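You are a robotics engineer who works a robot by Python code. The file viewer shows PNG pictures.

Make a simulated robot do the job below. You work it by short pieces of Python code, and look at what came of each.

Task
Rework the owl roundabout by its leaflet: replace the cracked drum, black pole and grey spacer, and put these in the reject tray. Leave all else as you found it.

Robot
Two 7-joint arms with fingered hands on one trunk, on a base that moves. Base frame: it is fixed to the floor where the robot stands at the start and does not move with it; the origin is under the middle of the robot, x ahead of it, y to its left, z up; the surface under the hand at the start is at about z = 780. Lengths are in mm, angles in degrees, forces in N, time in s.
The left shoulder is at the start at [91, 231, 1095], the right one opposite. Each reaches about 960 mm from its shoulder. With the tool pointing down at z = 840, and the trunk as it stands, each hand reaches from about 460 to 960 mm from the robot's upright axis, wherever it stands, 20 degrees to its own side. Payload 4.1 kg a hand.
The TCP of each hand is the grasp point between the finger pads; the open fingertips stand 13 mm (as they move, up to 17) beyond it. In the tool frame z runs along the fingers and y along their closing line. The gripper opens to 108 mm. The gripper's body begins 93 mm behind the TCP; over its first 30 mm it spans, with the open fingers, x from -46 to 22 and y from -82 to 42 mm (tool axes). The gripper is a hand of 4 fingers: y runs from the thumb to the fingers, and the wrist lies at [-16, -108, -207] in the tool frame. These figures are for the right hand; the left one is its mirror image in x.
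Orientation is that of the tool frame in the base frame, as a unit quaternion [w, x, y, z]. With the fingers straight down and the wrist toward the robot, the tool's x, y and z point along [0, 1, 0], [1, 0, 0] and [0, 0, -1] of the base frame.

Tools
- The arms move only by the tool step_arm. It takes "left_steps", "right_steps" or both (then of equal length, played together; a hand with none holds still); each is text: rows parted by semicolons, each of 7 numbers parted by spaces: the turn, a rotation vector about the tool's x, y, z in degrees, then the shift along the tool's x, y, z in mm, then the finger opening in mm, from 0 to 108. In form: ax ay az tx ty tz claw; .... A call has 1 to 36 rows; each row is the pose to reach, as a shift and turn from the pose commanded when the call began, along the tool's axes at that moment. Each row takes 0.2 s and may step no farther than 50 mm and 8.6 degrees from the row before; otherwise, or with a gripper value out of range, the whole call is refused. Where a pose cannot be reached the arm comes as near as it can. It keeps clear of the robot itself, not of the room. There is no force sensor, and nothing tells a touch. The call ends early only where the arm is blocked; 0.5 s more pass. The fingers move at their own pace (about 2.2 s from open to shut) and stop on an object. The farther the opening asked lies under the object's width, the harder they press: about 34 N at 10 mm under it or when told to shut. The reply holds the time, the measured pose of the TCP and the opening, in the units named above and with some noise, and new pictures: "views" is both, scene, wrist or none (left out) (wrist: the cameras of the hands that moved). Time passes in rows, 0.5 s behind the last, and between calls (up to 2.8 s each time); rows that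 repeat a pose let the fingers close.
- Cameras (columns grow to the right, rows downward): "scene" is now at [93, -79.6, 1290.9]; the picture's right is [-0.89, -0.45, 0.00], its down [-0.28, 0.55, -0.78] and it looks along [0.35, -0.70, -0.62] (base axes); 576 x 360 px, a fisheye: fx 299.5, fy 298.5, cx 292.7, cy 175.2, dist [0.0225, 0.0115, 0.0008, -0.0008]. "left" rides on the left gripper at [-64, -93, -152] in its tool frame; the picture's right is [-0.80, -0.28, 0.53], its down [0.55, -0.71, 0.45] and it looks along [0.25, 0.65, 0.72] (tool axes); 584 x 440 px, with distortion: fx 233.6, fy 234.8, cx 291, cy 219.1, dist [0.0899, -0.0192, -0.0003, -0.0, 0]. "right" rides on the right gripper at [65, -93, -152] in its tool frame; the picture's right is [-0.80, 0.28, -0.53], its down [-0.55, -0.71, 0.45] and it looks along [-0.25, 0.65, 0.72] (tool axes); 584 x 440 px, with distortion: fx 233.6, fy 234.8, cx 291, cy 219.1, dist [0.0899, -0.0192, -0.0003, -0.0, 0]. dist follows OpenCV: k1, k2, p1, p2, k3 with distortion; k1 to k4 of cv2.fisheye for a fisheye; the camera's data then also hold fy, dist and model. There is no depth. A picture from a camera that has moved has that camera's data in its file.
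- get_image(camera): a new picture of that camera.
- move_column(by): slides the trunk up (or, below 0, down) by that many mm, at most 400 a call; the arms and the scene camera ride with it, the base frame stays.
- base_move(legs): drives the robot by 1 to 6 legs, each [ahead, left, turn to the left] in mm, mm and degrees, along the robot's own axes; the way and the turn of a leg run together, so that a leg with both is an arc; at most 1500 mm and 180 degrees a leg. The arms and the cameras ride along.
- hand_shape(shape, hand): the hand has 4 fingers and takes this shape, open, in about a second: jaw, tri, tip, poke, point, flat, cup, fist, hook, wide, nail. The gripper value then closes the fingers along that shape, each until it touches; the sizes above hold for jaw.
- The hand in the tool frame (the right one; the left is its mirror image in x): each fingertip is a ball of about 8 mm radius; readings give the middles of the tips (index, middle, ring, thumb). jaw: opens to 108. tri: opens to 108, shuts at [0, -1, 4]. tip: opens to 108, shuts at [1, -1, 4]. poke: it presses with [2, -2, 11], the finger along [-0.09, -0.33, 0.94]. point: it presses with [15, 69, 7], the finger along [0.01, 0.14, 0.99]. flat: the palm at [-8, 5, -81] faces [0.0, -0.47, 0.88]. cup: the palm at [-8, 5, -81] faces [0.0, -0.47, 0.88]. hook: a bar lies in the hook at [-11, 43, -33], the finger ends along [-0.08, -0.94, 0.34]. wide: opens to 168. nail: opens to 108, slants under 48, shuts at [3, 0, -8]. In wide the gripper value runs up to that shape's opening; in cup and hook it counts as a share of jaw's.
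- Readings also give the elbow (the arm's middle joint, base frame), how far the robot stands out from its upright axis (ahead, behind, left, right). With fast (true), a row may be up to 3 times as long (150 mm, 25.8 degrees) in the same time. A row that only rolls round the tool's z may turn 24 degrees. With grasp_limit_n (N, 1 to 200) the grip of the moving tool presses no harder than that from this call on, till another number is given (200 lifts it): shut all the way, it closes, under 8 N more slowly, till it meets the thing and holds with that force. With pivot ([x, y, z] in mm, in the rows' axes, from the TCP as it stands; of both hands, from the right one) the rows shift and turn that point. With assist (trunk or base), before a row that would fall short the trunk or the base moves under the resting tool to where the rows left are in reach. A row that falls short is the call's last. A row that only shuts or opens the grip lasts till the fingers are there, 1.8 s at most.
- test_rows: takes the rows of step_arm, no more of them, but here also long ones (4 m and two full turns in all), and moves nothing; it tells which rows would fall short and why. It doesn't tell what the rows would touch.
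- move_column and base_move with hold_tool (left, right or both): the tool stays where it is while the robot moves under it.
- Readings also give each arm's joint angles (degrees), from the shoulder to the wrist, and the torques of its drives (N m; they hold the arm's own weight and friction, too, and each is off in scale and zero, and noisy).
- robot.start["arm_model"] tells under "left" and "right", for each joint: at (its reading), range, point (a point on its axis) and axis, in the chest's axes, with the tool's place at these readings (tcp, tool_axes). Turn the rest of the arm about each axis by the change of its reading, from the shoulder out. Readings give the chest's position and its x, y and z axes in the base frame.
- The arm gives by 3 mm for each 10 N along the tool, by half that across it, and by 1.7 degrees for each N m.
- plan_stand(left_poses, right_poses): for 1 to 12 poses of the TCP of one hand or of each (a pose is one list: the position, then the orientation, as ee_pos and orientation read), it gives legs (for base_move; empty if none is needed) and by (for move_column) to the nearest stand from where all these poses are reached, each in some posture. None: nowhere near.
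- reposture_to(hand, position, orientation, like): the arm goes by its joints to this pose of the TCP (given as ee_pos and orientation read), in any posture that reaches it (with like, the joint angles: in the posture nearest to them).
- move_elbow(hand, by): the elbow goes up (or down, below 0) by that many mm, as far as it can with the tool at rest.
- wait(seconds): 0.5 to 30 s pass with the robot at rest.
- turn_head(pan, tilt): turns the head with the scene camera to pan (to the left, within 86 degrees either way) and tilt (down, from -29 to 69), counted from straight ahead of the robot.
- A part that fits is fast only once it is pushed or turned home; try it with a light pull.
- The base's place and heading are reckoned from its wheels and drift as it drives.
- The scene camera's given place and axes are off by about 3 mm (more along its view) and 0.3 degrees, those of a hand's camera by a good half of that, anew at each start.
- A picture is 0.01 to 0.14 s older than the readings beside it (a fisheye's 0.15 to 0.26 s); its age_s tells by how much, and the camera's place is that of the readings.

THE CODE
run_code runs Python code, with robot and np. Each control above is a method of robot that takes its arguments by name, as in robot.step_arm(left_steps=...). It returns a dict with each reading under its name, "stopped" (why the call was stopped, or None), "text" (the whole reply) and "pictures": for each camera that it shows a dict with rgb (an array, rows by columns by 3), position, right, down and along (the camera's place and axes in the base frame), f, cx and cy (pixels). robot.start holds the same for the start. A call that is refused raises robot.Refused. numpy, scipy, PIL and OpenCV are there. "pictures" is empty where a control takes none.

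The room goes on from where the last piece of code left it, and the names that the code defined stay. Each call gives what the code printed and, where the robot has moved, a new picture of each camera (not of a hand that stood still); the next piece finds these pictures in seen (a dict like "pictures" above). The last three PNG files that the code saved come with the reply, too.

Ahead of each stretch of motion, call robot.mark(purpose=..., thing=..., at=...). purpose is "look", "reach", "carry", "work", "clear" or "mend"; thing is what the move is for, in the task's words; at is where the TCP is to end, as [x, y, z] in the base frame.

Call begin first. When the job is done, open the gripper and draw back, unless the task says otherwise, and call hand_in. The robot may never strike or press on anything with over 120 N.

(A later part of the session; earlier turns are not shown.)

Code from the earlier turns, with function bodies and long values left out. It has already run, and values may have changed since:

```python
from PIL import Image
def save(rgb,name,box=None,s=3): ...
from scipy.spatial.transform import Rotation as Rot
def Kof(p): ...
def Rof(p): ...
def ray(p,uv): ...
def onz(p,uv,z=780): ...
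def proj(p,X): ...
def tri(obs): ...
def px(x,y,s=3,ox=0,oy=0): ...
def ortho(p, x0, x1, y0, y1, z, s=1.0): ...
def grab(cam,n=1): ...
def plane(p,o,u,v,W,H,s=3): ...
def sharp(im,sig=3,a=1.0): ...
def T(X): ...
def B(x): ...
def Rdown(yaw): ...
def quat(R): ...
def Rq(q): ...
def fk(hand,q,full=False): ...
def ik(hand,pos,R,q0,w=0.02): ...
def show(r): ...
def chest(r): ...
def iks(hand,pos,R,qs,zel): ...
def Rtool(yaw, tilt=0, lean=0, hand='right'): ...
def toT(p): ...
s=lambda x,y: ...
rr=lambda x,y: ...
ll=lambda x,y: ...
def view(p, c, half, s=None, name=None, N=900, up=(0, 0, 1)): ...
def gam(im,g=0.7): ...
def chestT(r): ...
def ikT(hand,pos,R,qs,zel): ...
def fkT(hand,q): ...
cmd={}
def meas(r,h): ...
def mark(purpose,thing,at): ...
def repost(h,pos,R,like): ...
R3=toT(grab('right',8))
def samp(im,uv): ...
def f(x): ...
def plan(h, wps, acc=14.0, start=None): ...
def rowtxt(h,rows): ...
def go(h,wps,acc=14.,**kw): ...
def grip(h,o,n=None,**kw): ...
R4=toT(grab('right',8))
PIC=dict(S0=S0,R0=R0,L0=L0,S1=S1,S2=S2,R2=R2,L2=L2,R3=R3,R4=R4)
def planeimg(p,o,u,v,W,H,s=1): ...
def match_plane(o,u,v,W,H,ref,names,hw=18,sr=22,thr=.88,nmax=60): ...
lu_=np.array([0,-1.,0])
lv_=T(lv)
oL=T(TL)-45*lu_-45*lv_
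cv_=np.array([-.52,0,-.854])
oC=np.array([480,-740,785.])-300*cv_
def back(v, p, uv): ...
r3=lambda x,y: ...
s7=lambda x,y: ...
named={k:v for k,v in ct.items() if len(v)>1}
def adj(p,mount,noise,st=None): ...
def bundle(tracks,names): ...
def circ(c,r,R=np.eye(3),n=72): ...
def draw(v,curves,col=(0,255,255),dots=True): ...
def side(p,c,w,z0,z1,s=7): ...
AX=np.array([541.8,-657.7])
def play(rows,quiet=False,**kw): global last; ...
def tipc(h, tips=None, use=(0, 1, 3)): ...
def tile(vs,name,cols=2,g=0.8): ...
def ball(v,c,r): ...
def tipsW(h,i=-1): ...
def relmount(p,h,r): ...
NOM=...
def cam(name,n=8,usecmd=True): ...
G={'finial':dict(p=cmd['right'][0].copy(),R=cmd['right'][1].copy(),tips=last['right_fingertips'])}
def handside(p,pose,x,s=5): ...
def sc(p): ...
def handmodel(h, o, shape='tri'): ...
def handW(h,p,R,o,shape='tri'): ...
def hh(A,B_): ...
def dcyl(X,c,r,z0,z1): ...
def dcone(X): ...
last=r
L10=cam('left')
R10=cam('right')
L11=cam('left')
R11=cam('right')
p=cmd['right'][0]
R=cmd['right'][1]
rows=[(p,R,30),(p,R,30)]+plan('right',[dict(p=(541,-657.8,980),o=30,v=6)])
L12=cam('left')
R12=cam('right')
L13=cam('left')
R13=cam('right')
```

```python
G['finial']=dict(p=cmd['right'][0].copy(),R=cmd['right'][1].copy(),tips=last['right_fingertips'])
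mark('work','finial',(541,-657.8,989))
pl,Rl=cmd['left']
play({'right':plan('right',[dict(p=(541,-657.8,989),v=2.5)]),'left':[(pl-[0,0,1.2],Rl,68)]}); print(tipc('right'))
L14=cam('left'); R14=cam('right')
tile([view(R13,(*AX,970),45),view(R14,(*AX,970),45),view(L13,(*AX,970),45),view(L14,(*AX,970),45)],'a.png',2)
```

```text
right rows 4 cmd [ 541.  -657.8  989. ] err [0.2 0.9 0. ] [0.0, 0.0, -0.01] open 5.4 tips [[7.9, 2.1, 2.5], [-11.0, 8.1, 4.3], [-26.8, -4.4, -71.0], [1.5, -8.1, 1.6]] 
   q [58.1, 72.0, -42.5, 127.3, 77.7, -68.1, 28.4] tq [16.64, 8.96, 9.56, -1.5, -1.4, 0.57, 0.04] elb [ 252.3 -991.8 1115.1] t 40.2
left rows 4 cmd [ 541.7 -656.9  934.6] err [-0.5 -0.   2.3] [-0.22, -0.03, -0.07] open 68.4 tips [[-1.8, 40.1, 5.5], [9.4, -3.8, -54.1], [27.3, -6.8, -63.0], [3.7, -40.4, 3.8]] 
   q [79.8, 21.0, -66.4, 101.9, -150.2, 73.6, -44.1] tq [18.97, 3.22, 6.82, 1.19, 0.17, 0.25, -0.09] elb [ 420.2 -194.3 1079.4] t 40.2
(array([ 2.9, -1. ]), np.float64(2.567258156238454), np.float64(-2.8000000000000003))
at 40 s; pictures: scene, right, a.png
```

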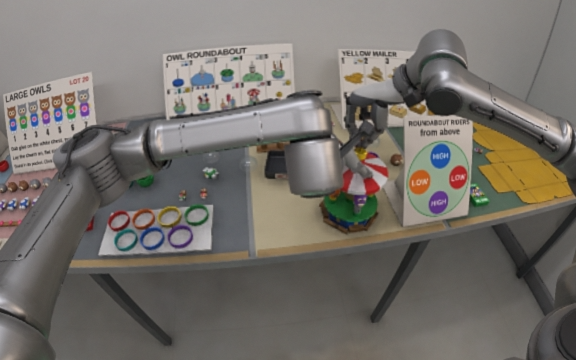

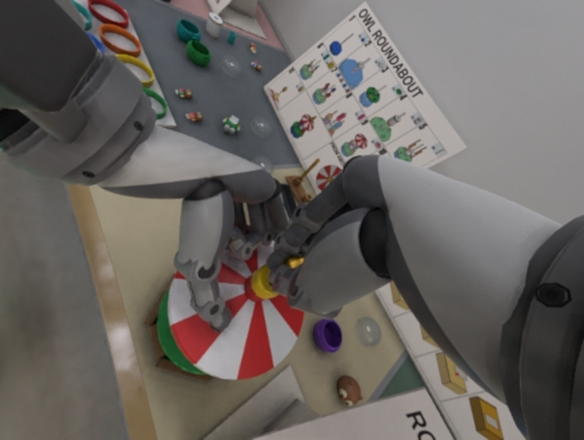

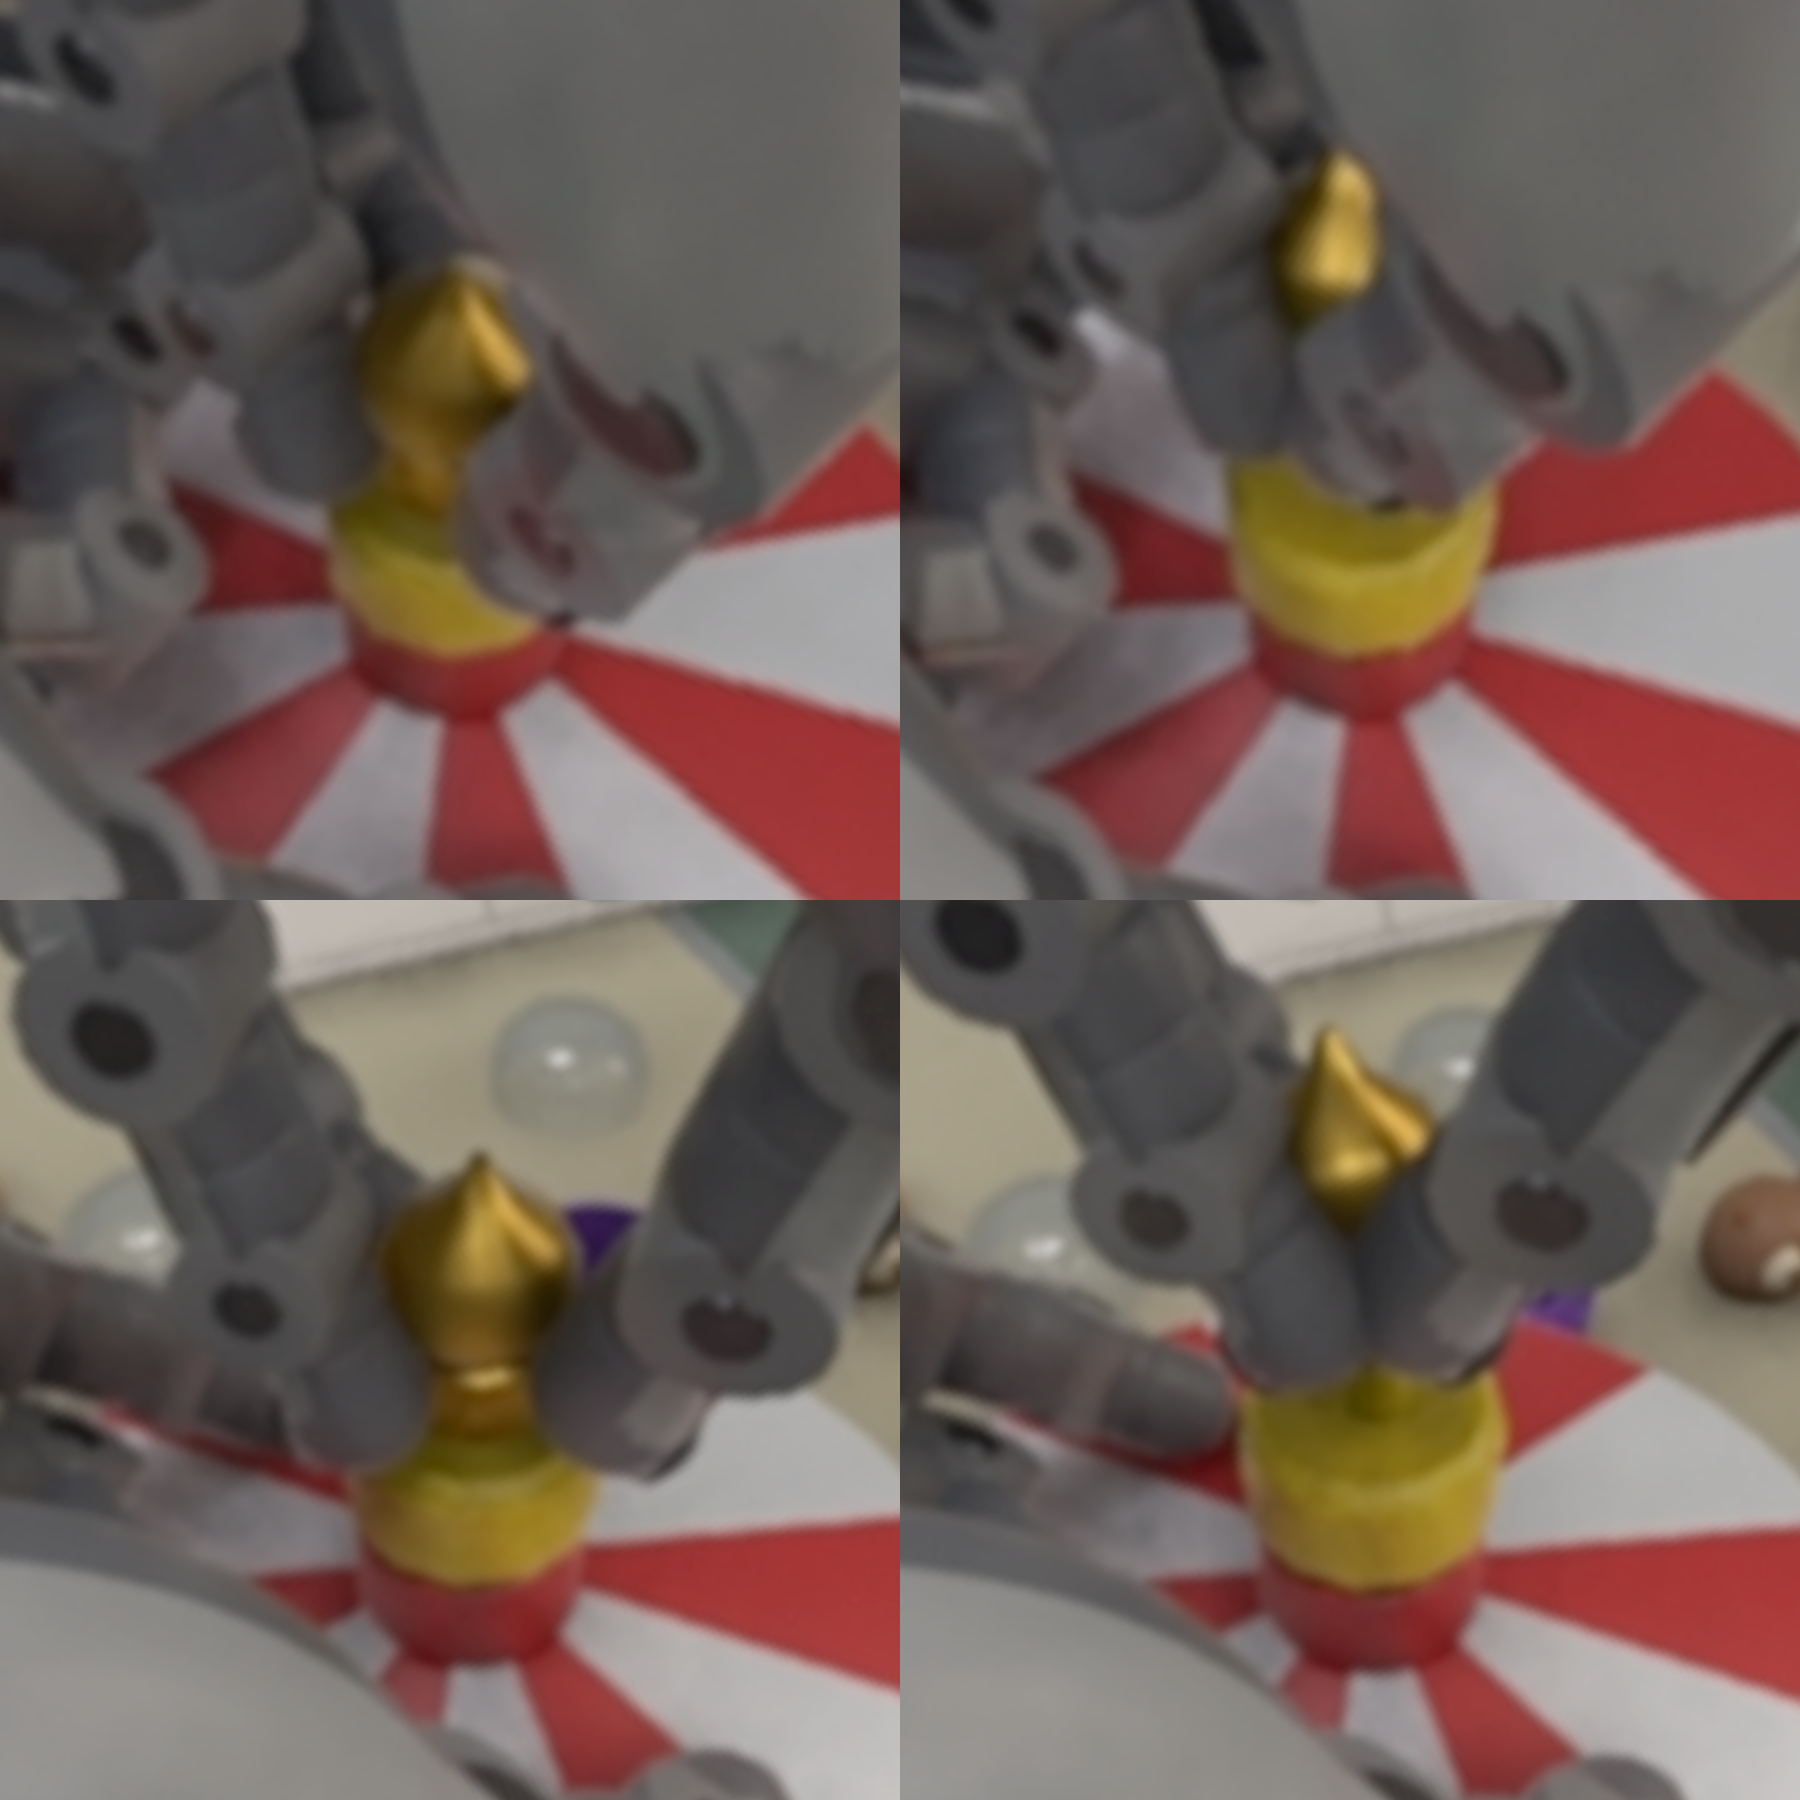

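```python
grip('right',0,5); print(tipc('right'))
L15=cam('left'); R15=cam('right'); S15=cam('scene')
tile([view(R14,(*AX,985),35),view(R15,(*AX,985),35),view(L14,(*AX,985),35),view(L15,(*AX,985),35)],'a.png',2)
```

```text
right rows 1 cmd [ 541.  -657.8  989. ] err [ 0.2  0.9 -0.2] [0.0, 0.0, -0.01] open 3.8 tips [[9.3, 5.2, 4.6], [-9.0, 8.3, 3.8], [-26.8, -4.4, -71.0], [1.0, -11.9, 2.9]] 
   q [58.1, 72.0, -42.5, 127.3, 77.7, -68.0, 28.4] tq [16.76, 9.24, 9.71, -1.4, -1.42, 0.59, 0.07] elb [ 252.3 -991.8 1115.1] t 40.9
(array([ 0.4, -1. ]), np.float64(3.740420386691513), np.float64(-3.766666666666666))
at 41 s; pictures: scene, a.png
```

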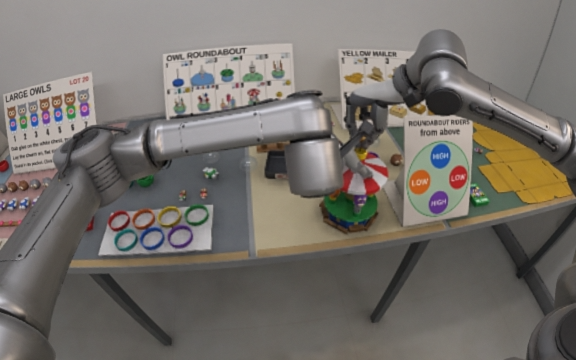

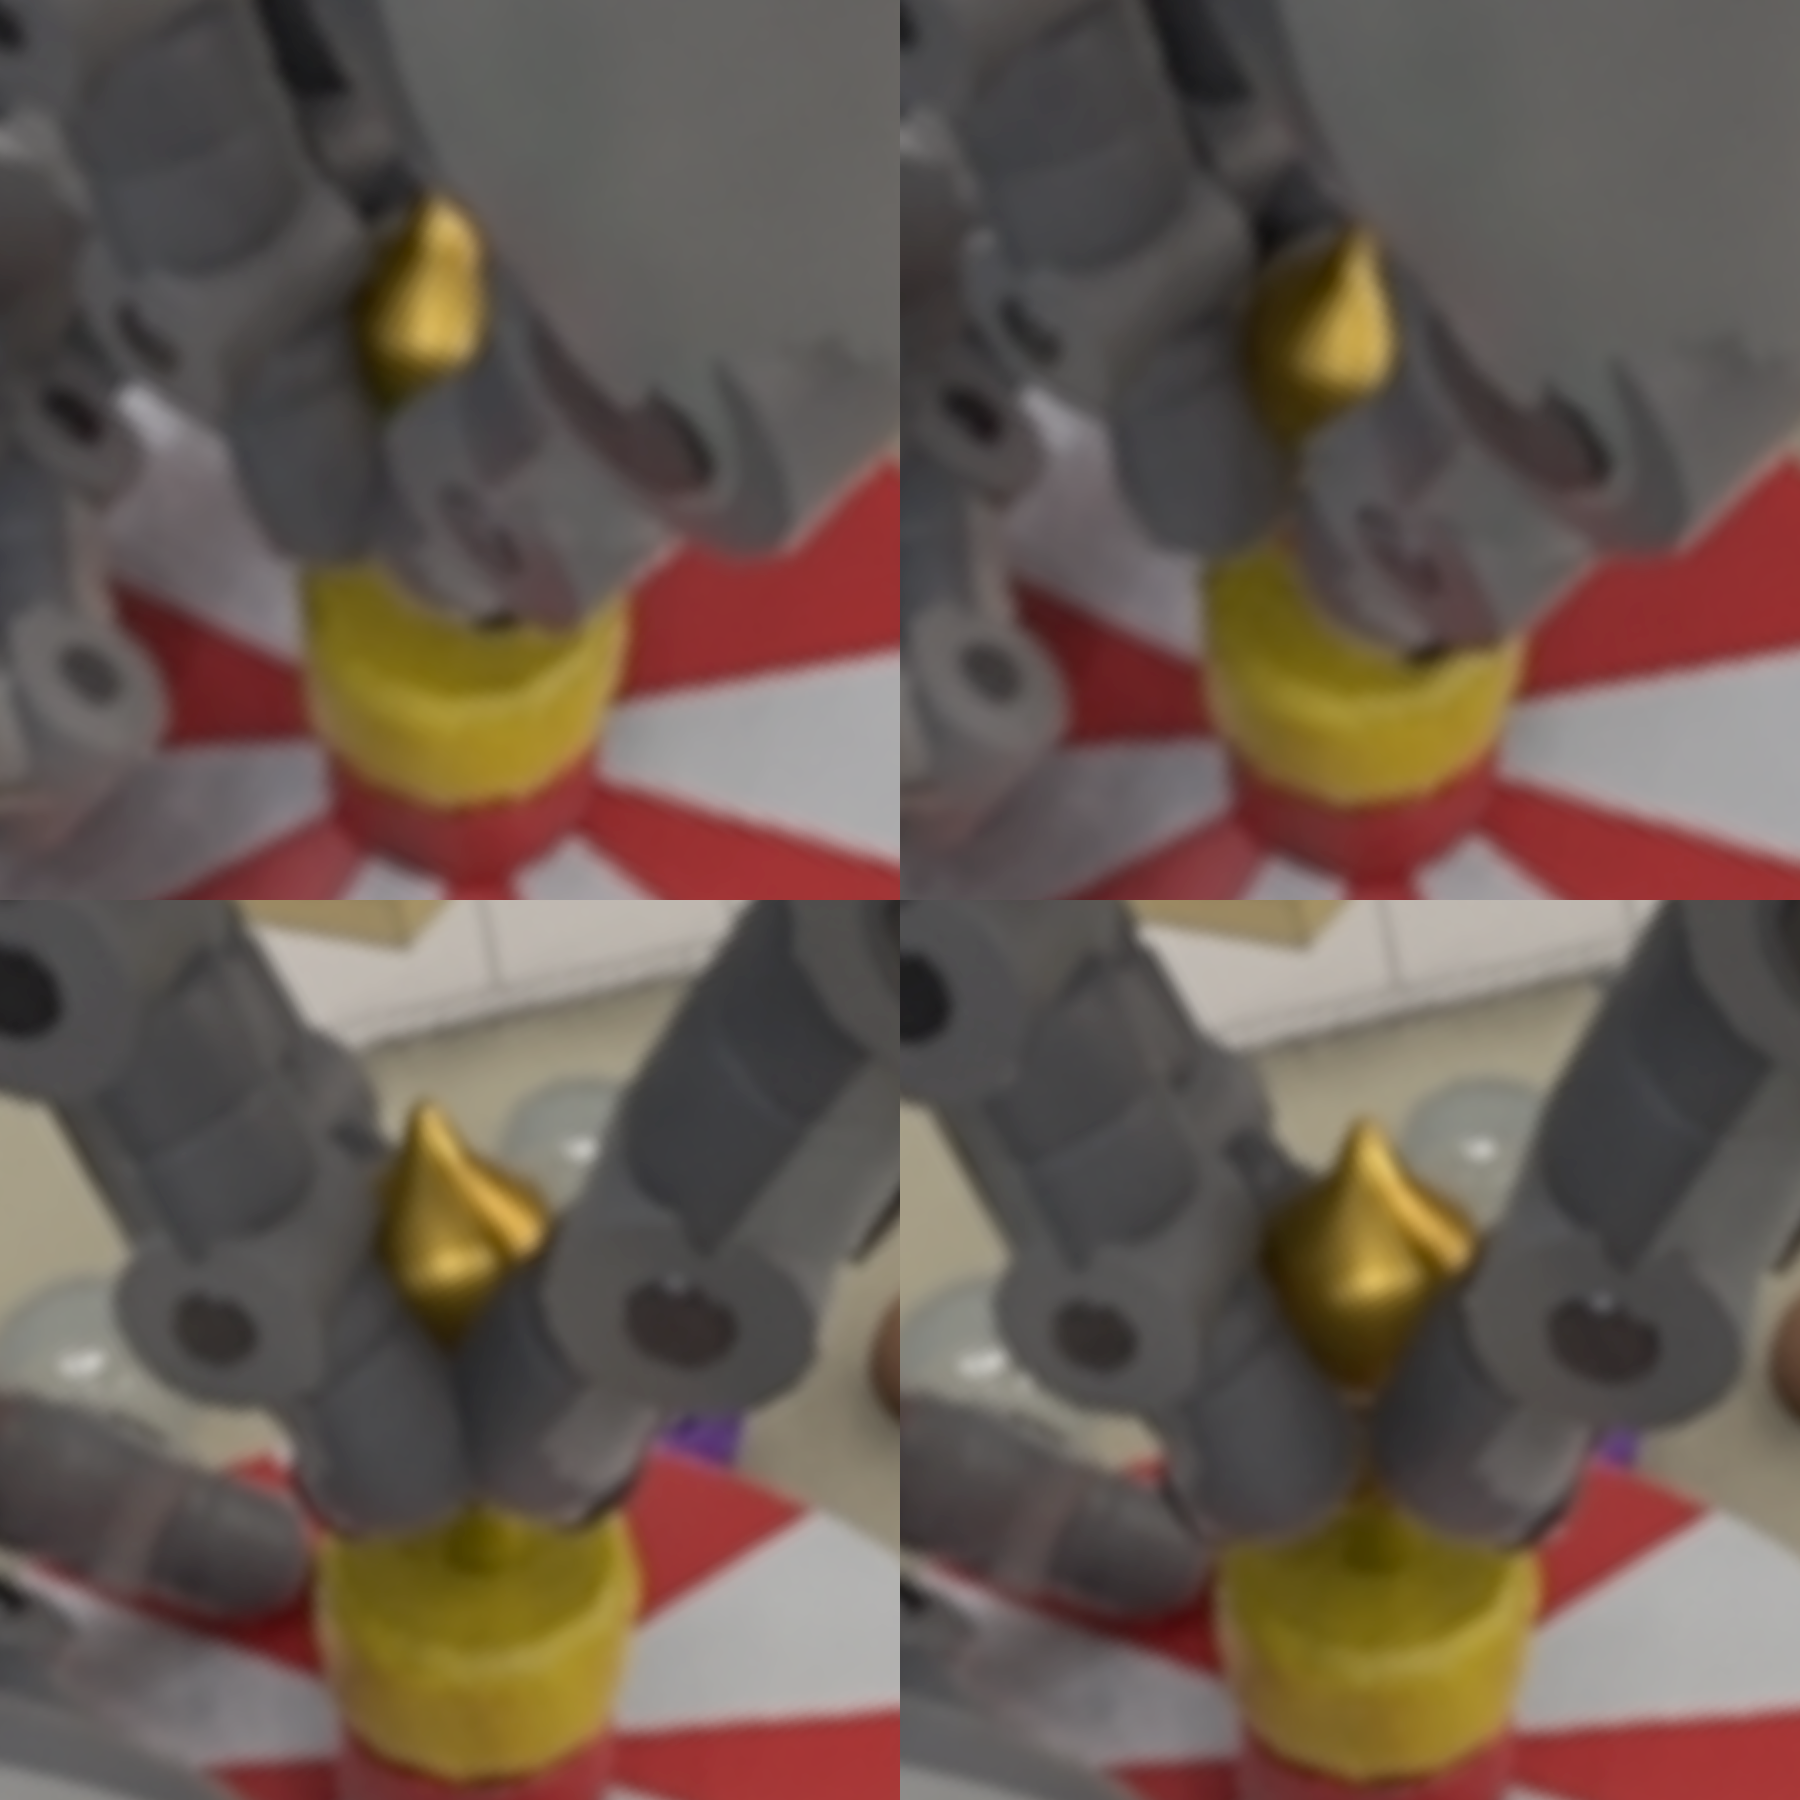

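```python
mark('carry','finial',(635,-385,796))
pl,Rl=cmd['left']
play({'right':plan('right',[dict(p=(541,-657.8,1015),v=8)]),'left':plan('left',[dict(p=pl+[0,0,8],v=3)])}); print(tipc('right'))
L16=cam('left'); R16=cam('right'); S16=cam('scene')
tile([view(R16,(*AX,1005),35),view(S16,(*AX,1005),35),view(L16,(*AX,970),35),view(L16,(*AX,1005),35)],'a.png',2)
```

```text
right rows 4 cmd [ 541.  -657.8 1015. ] err [ 0.6 -1.3  2.1] [0.0, 0.0, -0.01] open 5.7 tips [[9.3, 5.2, 4.6], [-10.5, 6.7, 4.0], [-27.2, -6.1, -66.8], [0.1, -11.4, 2.2]] 
   q [60.8, 72.6, -41.1, 126.6, 81.1, -70.0, 28.1] tq [17.35, 8.87, 8.89, -1.73, -1.52, 0.51, 0.02] elb [ 254.9 -991.8 1126.3] t 42.2
left rows 4 cmd [ 541.7 -656.9  942.6] err [-0.2 -0.9  1.5] [-0.13, -0.08, -0.04] open 71.0 tips [[-0.5, 41.2, 6.0], [10.2, -4.8, -50.3], [27.3, -8.0, -59.1], [4.5, -40.8, 3.6]] 
   q [80.4, 21.1, -66.0, 101.9, -149.4, 74.0, -44.4] tq [21.59, 3.45, 9.52, 1.7, -0.51, -0.18, 0.14] elb [ 420.1 -194.3 1083.9] t 42.2
(array([ 0.7, -0.7]), np.float64(3.540538051889307), np.float64(-3.6))
at 42 s; pictures: scene, right, left, a.png
```

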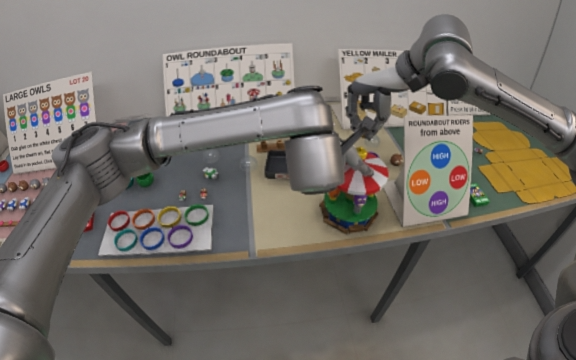

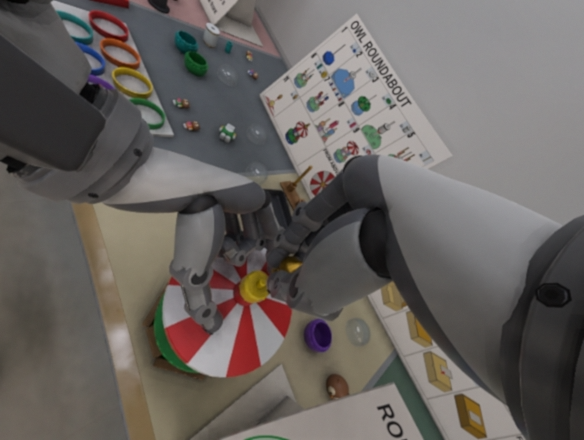

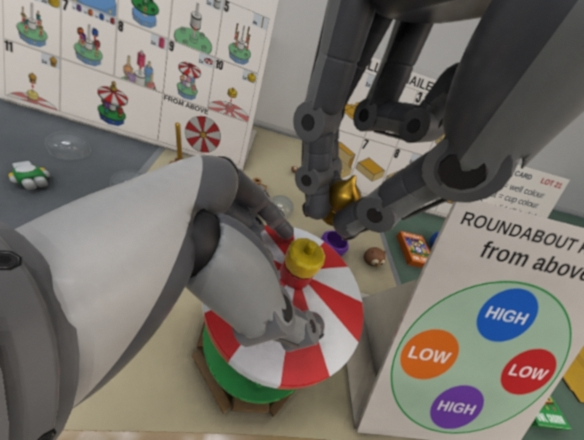

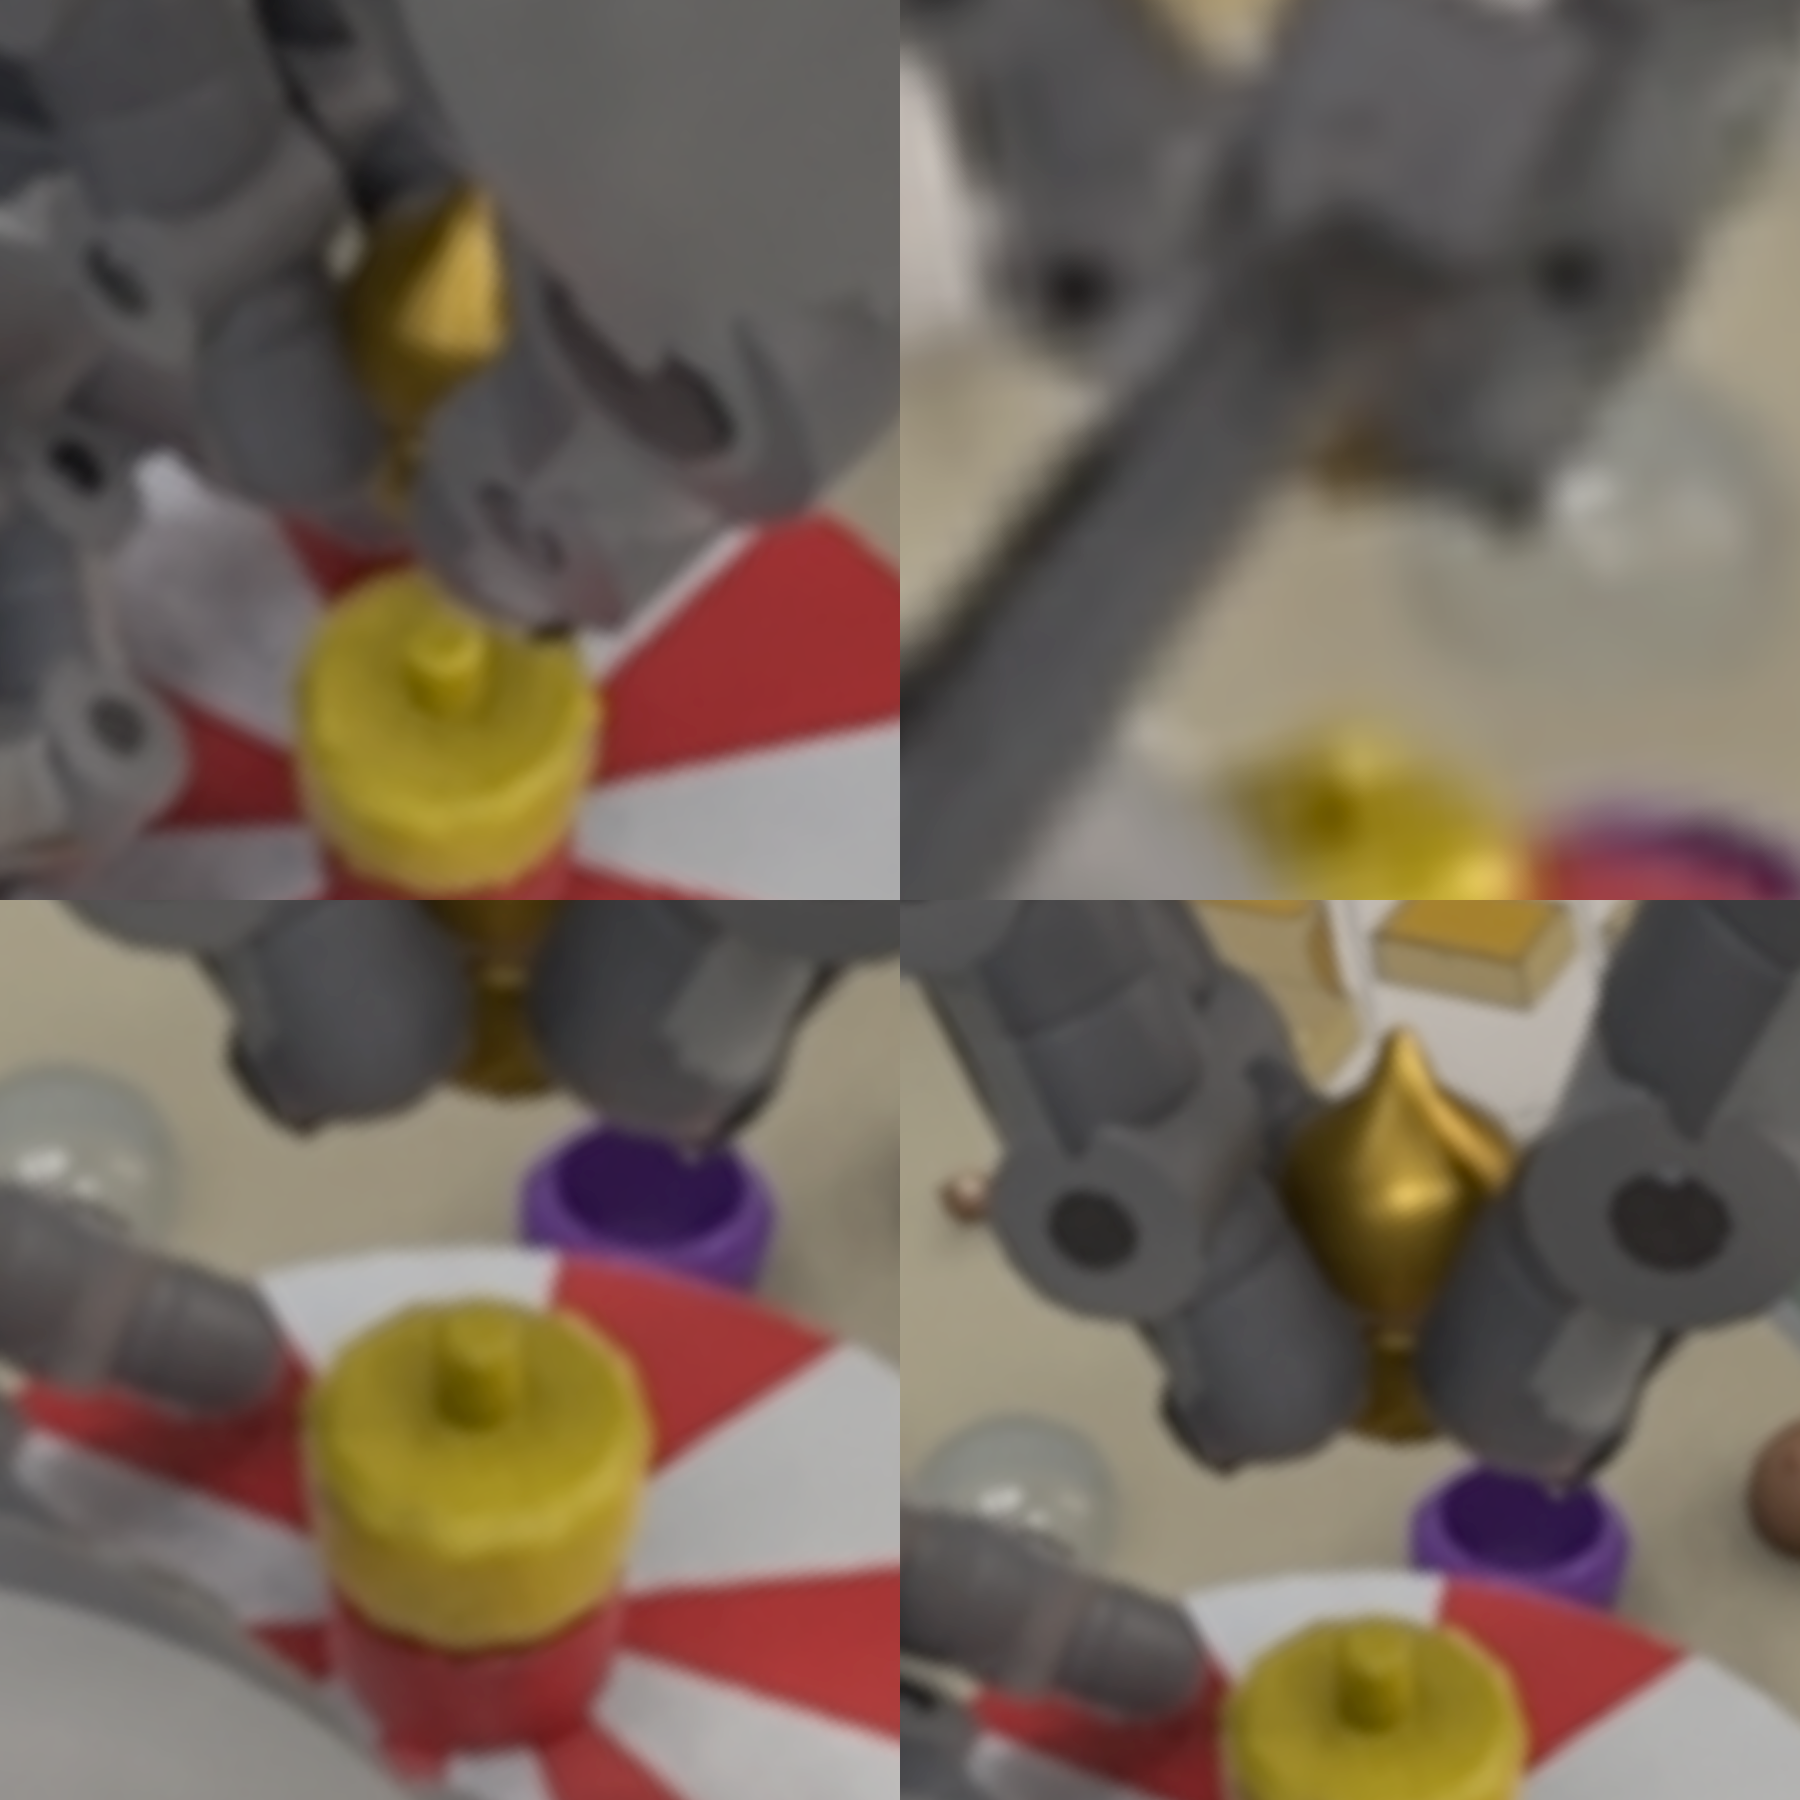

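```python
for h in ('left','right'):
    m=relmount(toT(robot.start['pictures'][h]),h,robot.start); print(h,np.round(m[0],2).tolist(),np.round(m[1],3).tolist(),np.round(NOM[h][0],2).tolist())
    m=relmount(toT(robot.get_image(camera=h)['pictures'][h]),h,last); print(h,np.round(m[0],2).tolist(),np.round(m[1],3).tolist())
Lb=cam('left',16)
im=planeimg(Lb,oL+200*lu_+60*lv_,lu_,lv_,300,300,6)
Image.fromarray(sharp(gam(im,.8),6,1.2)).save('a.png')
```

```text
left [-65.09, -92.81, -151.96] [[-0.798, 0.549, 0.249], [-0.283, -0.706, 0.649], [0.532, 0.447, 0.719]] [-64.37, -92.95, -150.27]
left [-63.71, -93.24, -150.99] [[-0.798, 0.548, 0.251], [-0.282, -0.707, 0.649], [0.533, 0.447, 0.719]]
right [63.42, -93.12, -149.66] [[-0.797, -0.55, -0.251], [0.282, -0.705, 0.651], [-0.535, 0.448, 0.717]] [64.94, -92.77, -152.1]
right [64.61, -92.15, -150.0] [[-0.797, -0.55, -0.249], [0.283, -0.705, 0.65], [-0.533, 0.447, 0.718]]
at 42 s; pictures: a.png
```

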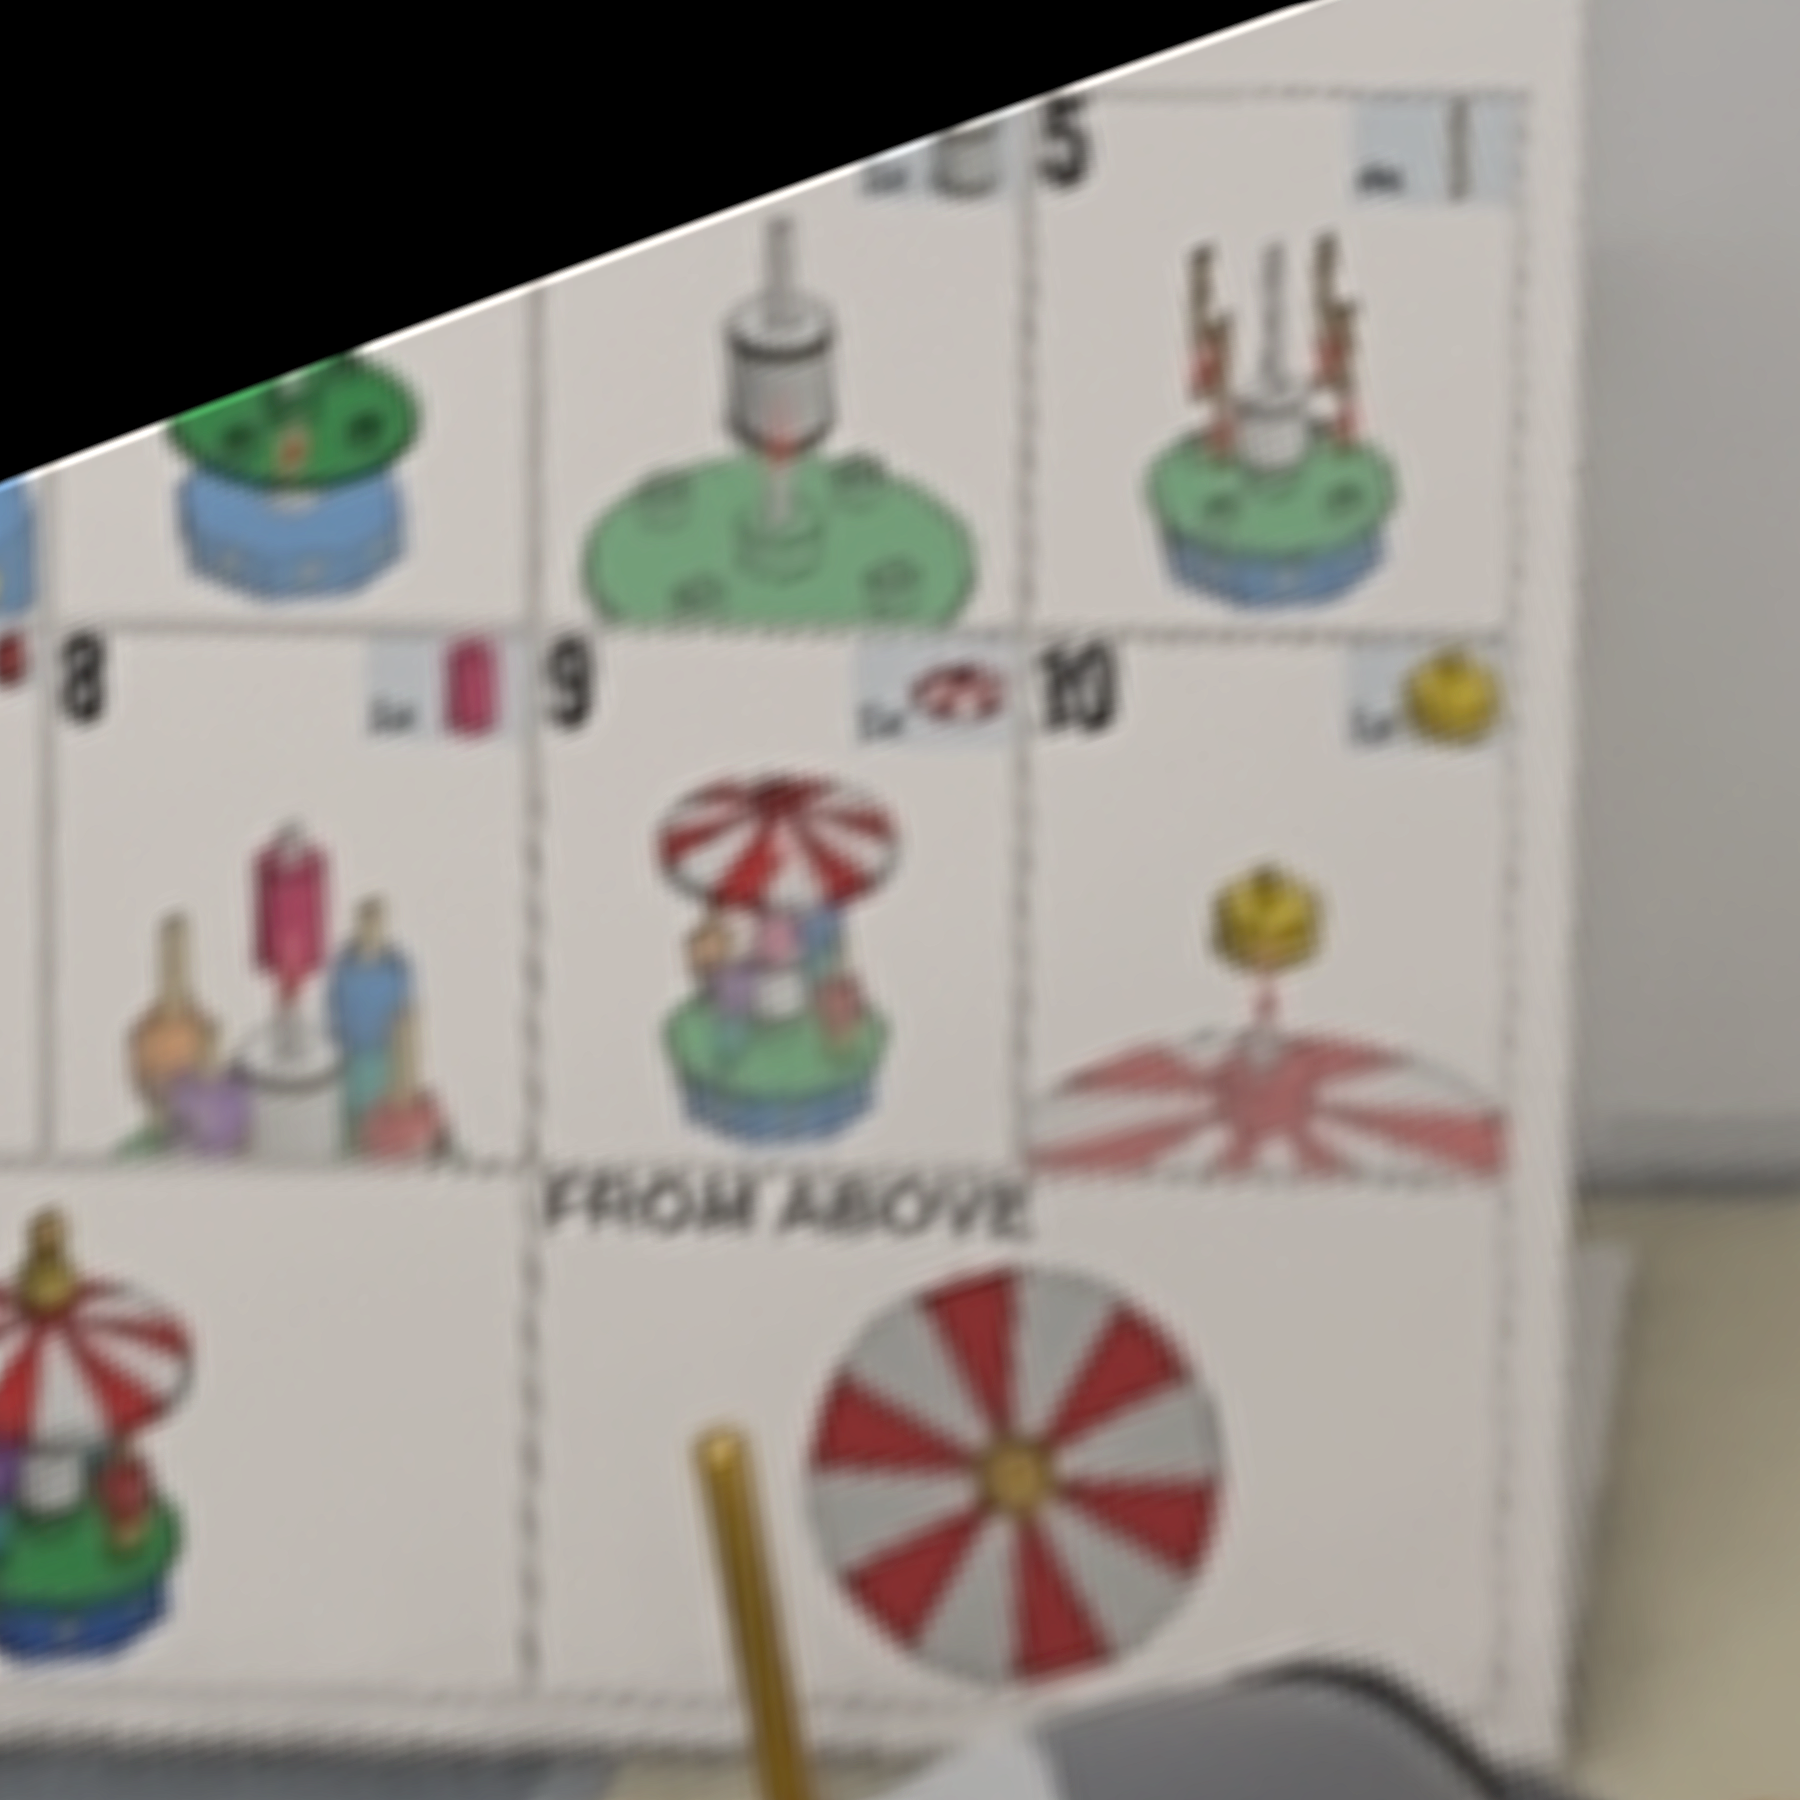

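```python
RN=Rot.from_matrix([relmount(toT(robot.start['pictures']['right']),'right',robot.start)[1],NOM['right'][1]]).mean().as_matrix()
LN=Rot.from_matrix([relmount(toT(robot.start['pictures']['left']),'left',robot.start)[1],NOM['left'][1]]).mean().as_matrix()
M_=np.diag([-1,1,1.]); RN=Rot.from_matrix([RN,M_@LN@M_]).mean().as_matrix(); LN=M_@RN@M_
NOM={'right':(np.array([64.5,-92.9,-151.7]),RN),'left':(np.array([-64.5,-92.9,-151.7]),LN)}
# the left hand's commanded pose was only estimated at the outset: correct it by the readings since
dE=Rot.from_rotvec(np.radians([-0.18,-0.03,-0.09])).as_matrix(); dp=np.array([-0.45,-0.2,1.0])
cmd['left']=(cmd['left'][0]+dp,dE@cmd['left'][1])
def rawcam(h,p,pose):
    q=dict(p); pp,R=pose; q['position']=pp+R@NOM[h][0]; q['right'],q['down'],q['along']=(R@NOM[h][1]).T; return q
PIC['R3']=rawcam('right',R3,(np.array([527,-650,1088.]),Rtool(40))); PIC['R4']=rawcam('right',R4,(np.array([543,-659,1028.]),Rtool(40)))
PIC['L16']=rawcam('left',Lb,cmd['left']); PIC['R16']=rawcam('right',R16,cmd['right'])
t1,G_=match_plane(oL,lu_,lv_,520,390,'R2',list(PIC)); t2,G_=match_plane(oC,lu_,cv_,290,350,'S2',['S0','S1','S2','R2','L16']); print(len(t1),len(t2),sum('L16' in t for t in t1),sum('L16' in t for t in t2),sum('R16' in t for t in t1))
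va=view(R16,(*AX,1005),35); vb=view(L16,(*AX,970),35)
named['stud']={'R16':back(va,R16,(447,650)),'L16':back(vb,L16,(481,432))}
def bk(p,c,half,uv): return back(view(p,c,half,N=900),p,uv)
tile([view(Lb,(*AX,900),130),view(R16,(*AX,900),130),view(Lb,(750,-640,790),200),view(R16,(700,-600,790),200)],'a.png',2)
```

```text
53 27 38 16 43
at 42 s; pictures: a.png
```

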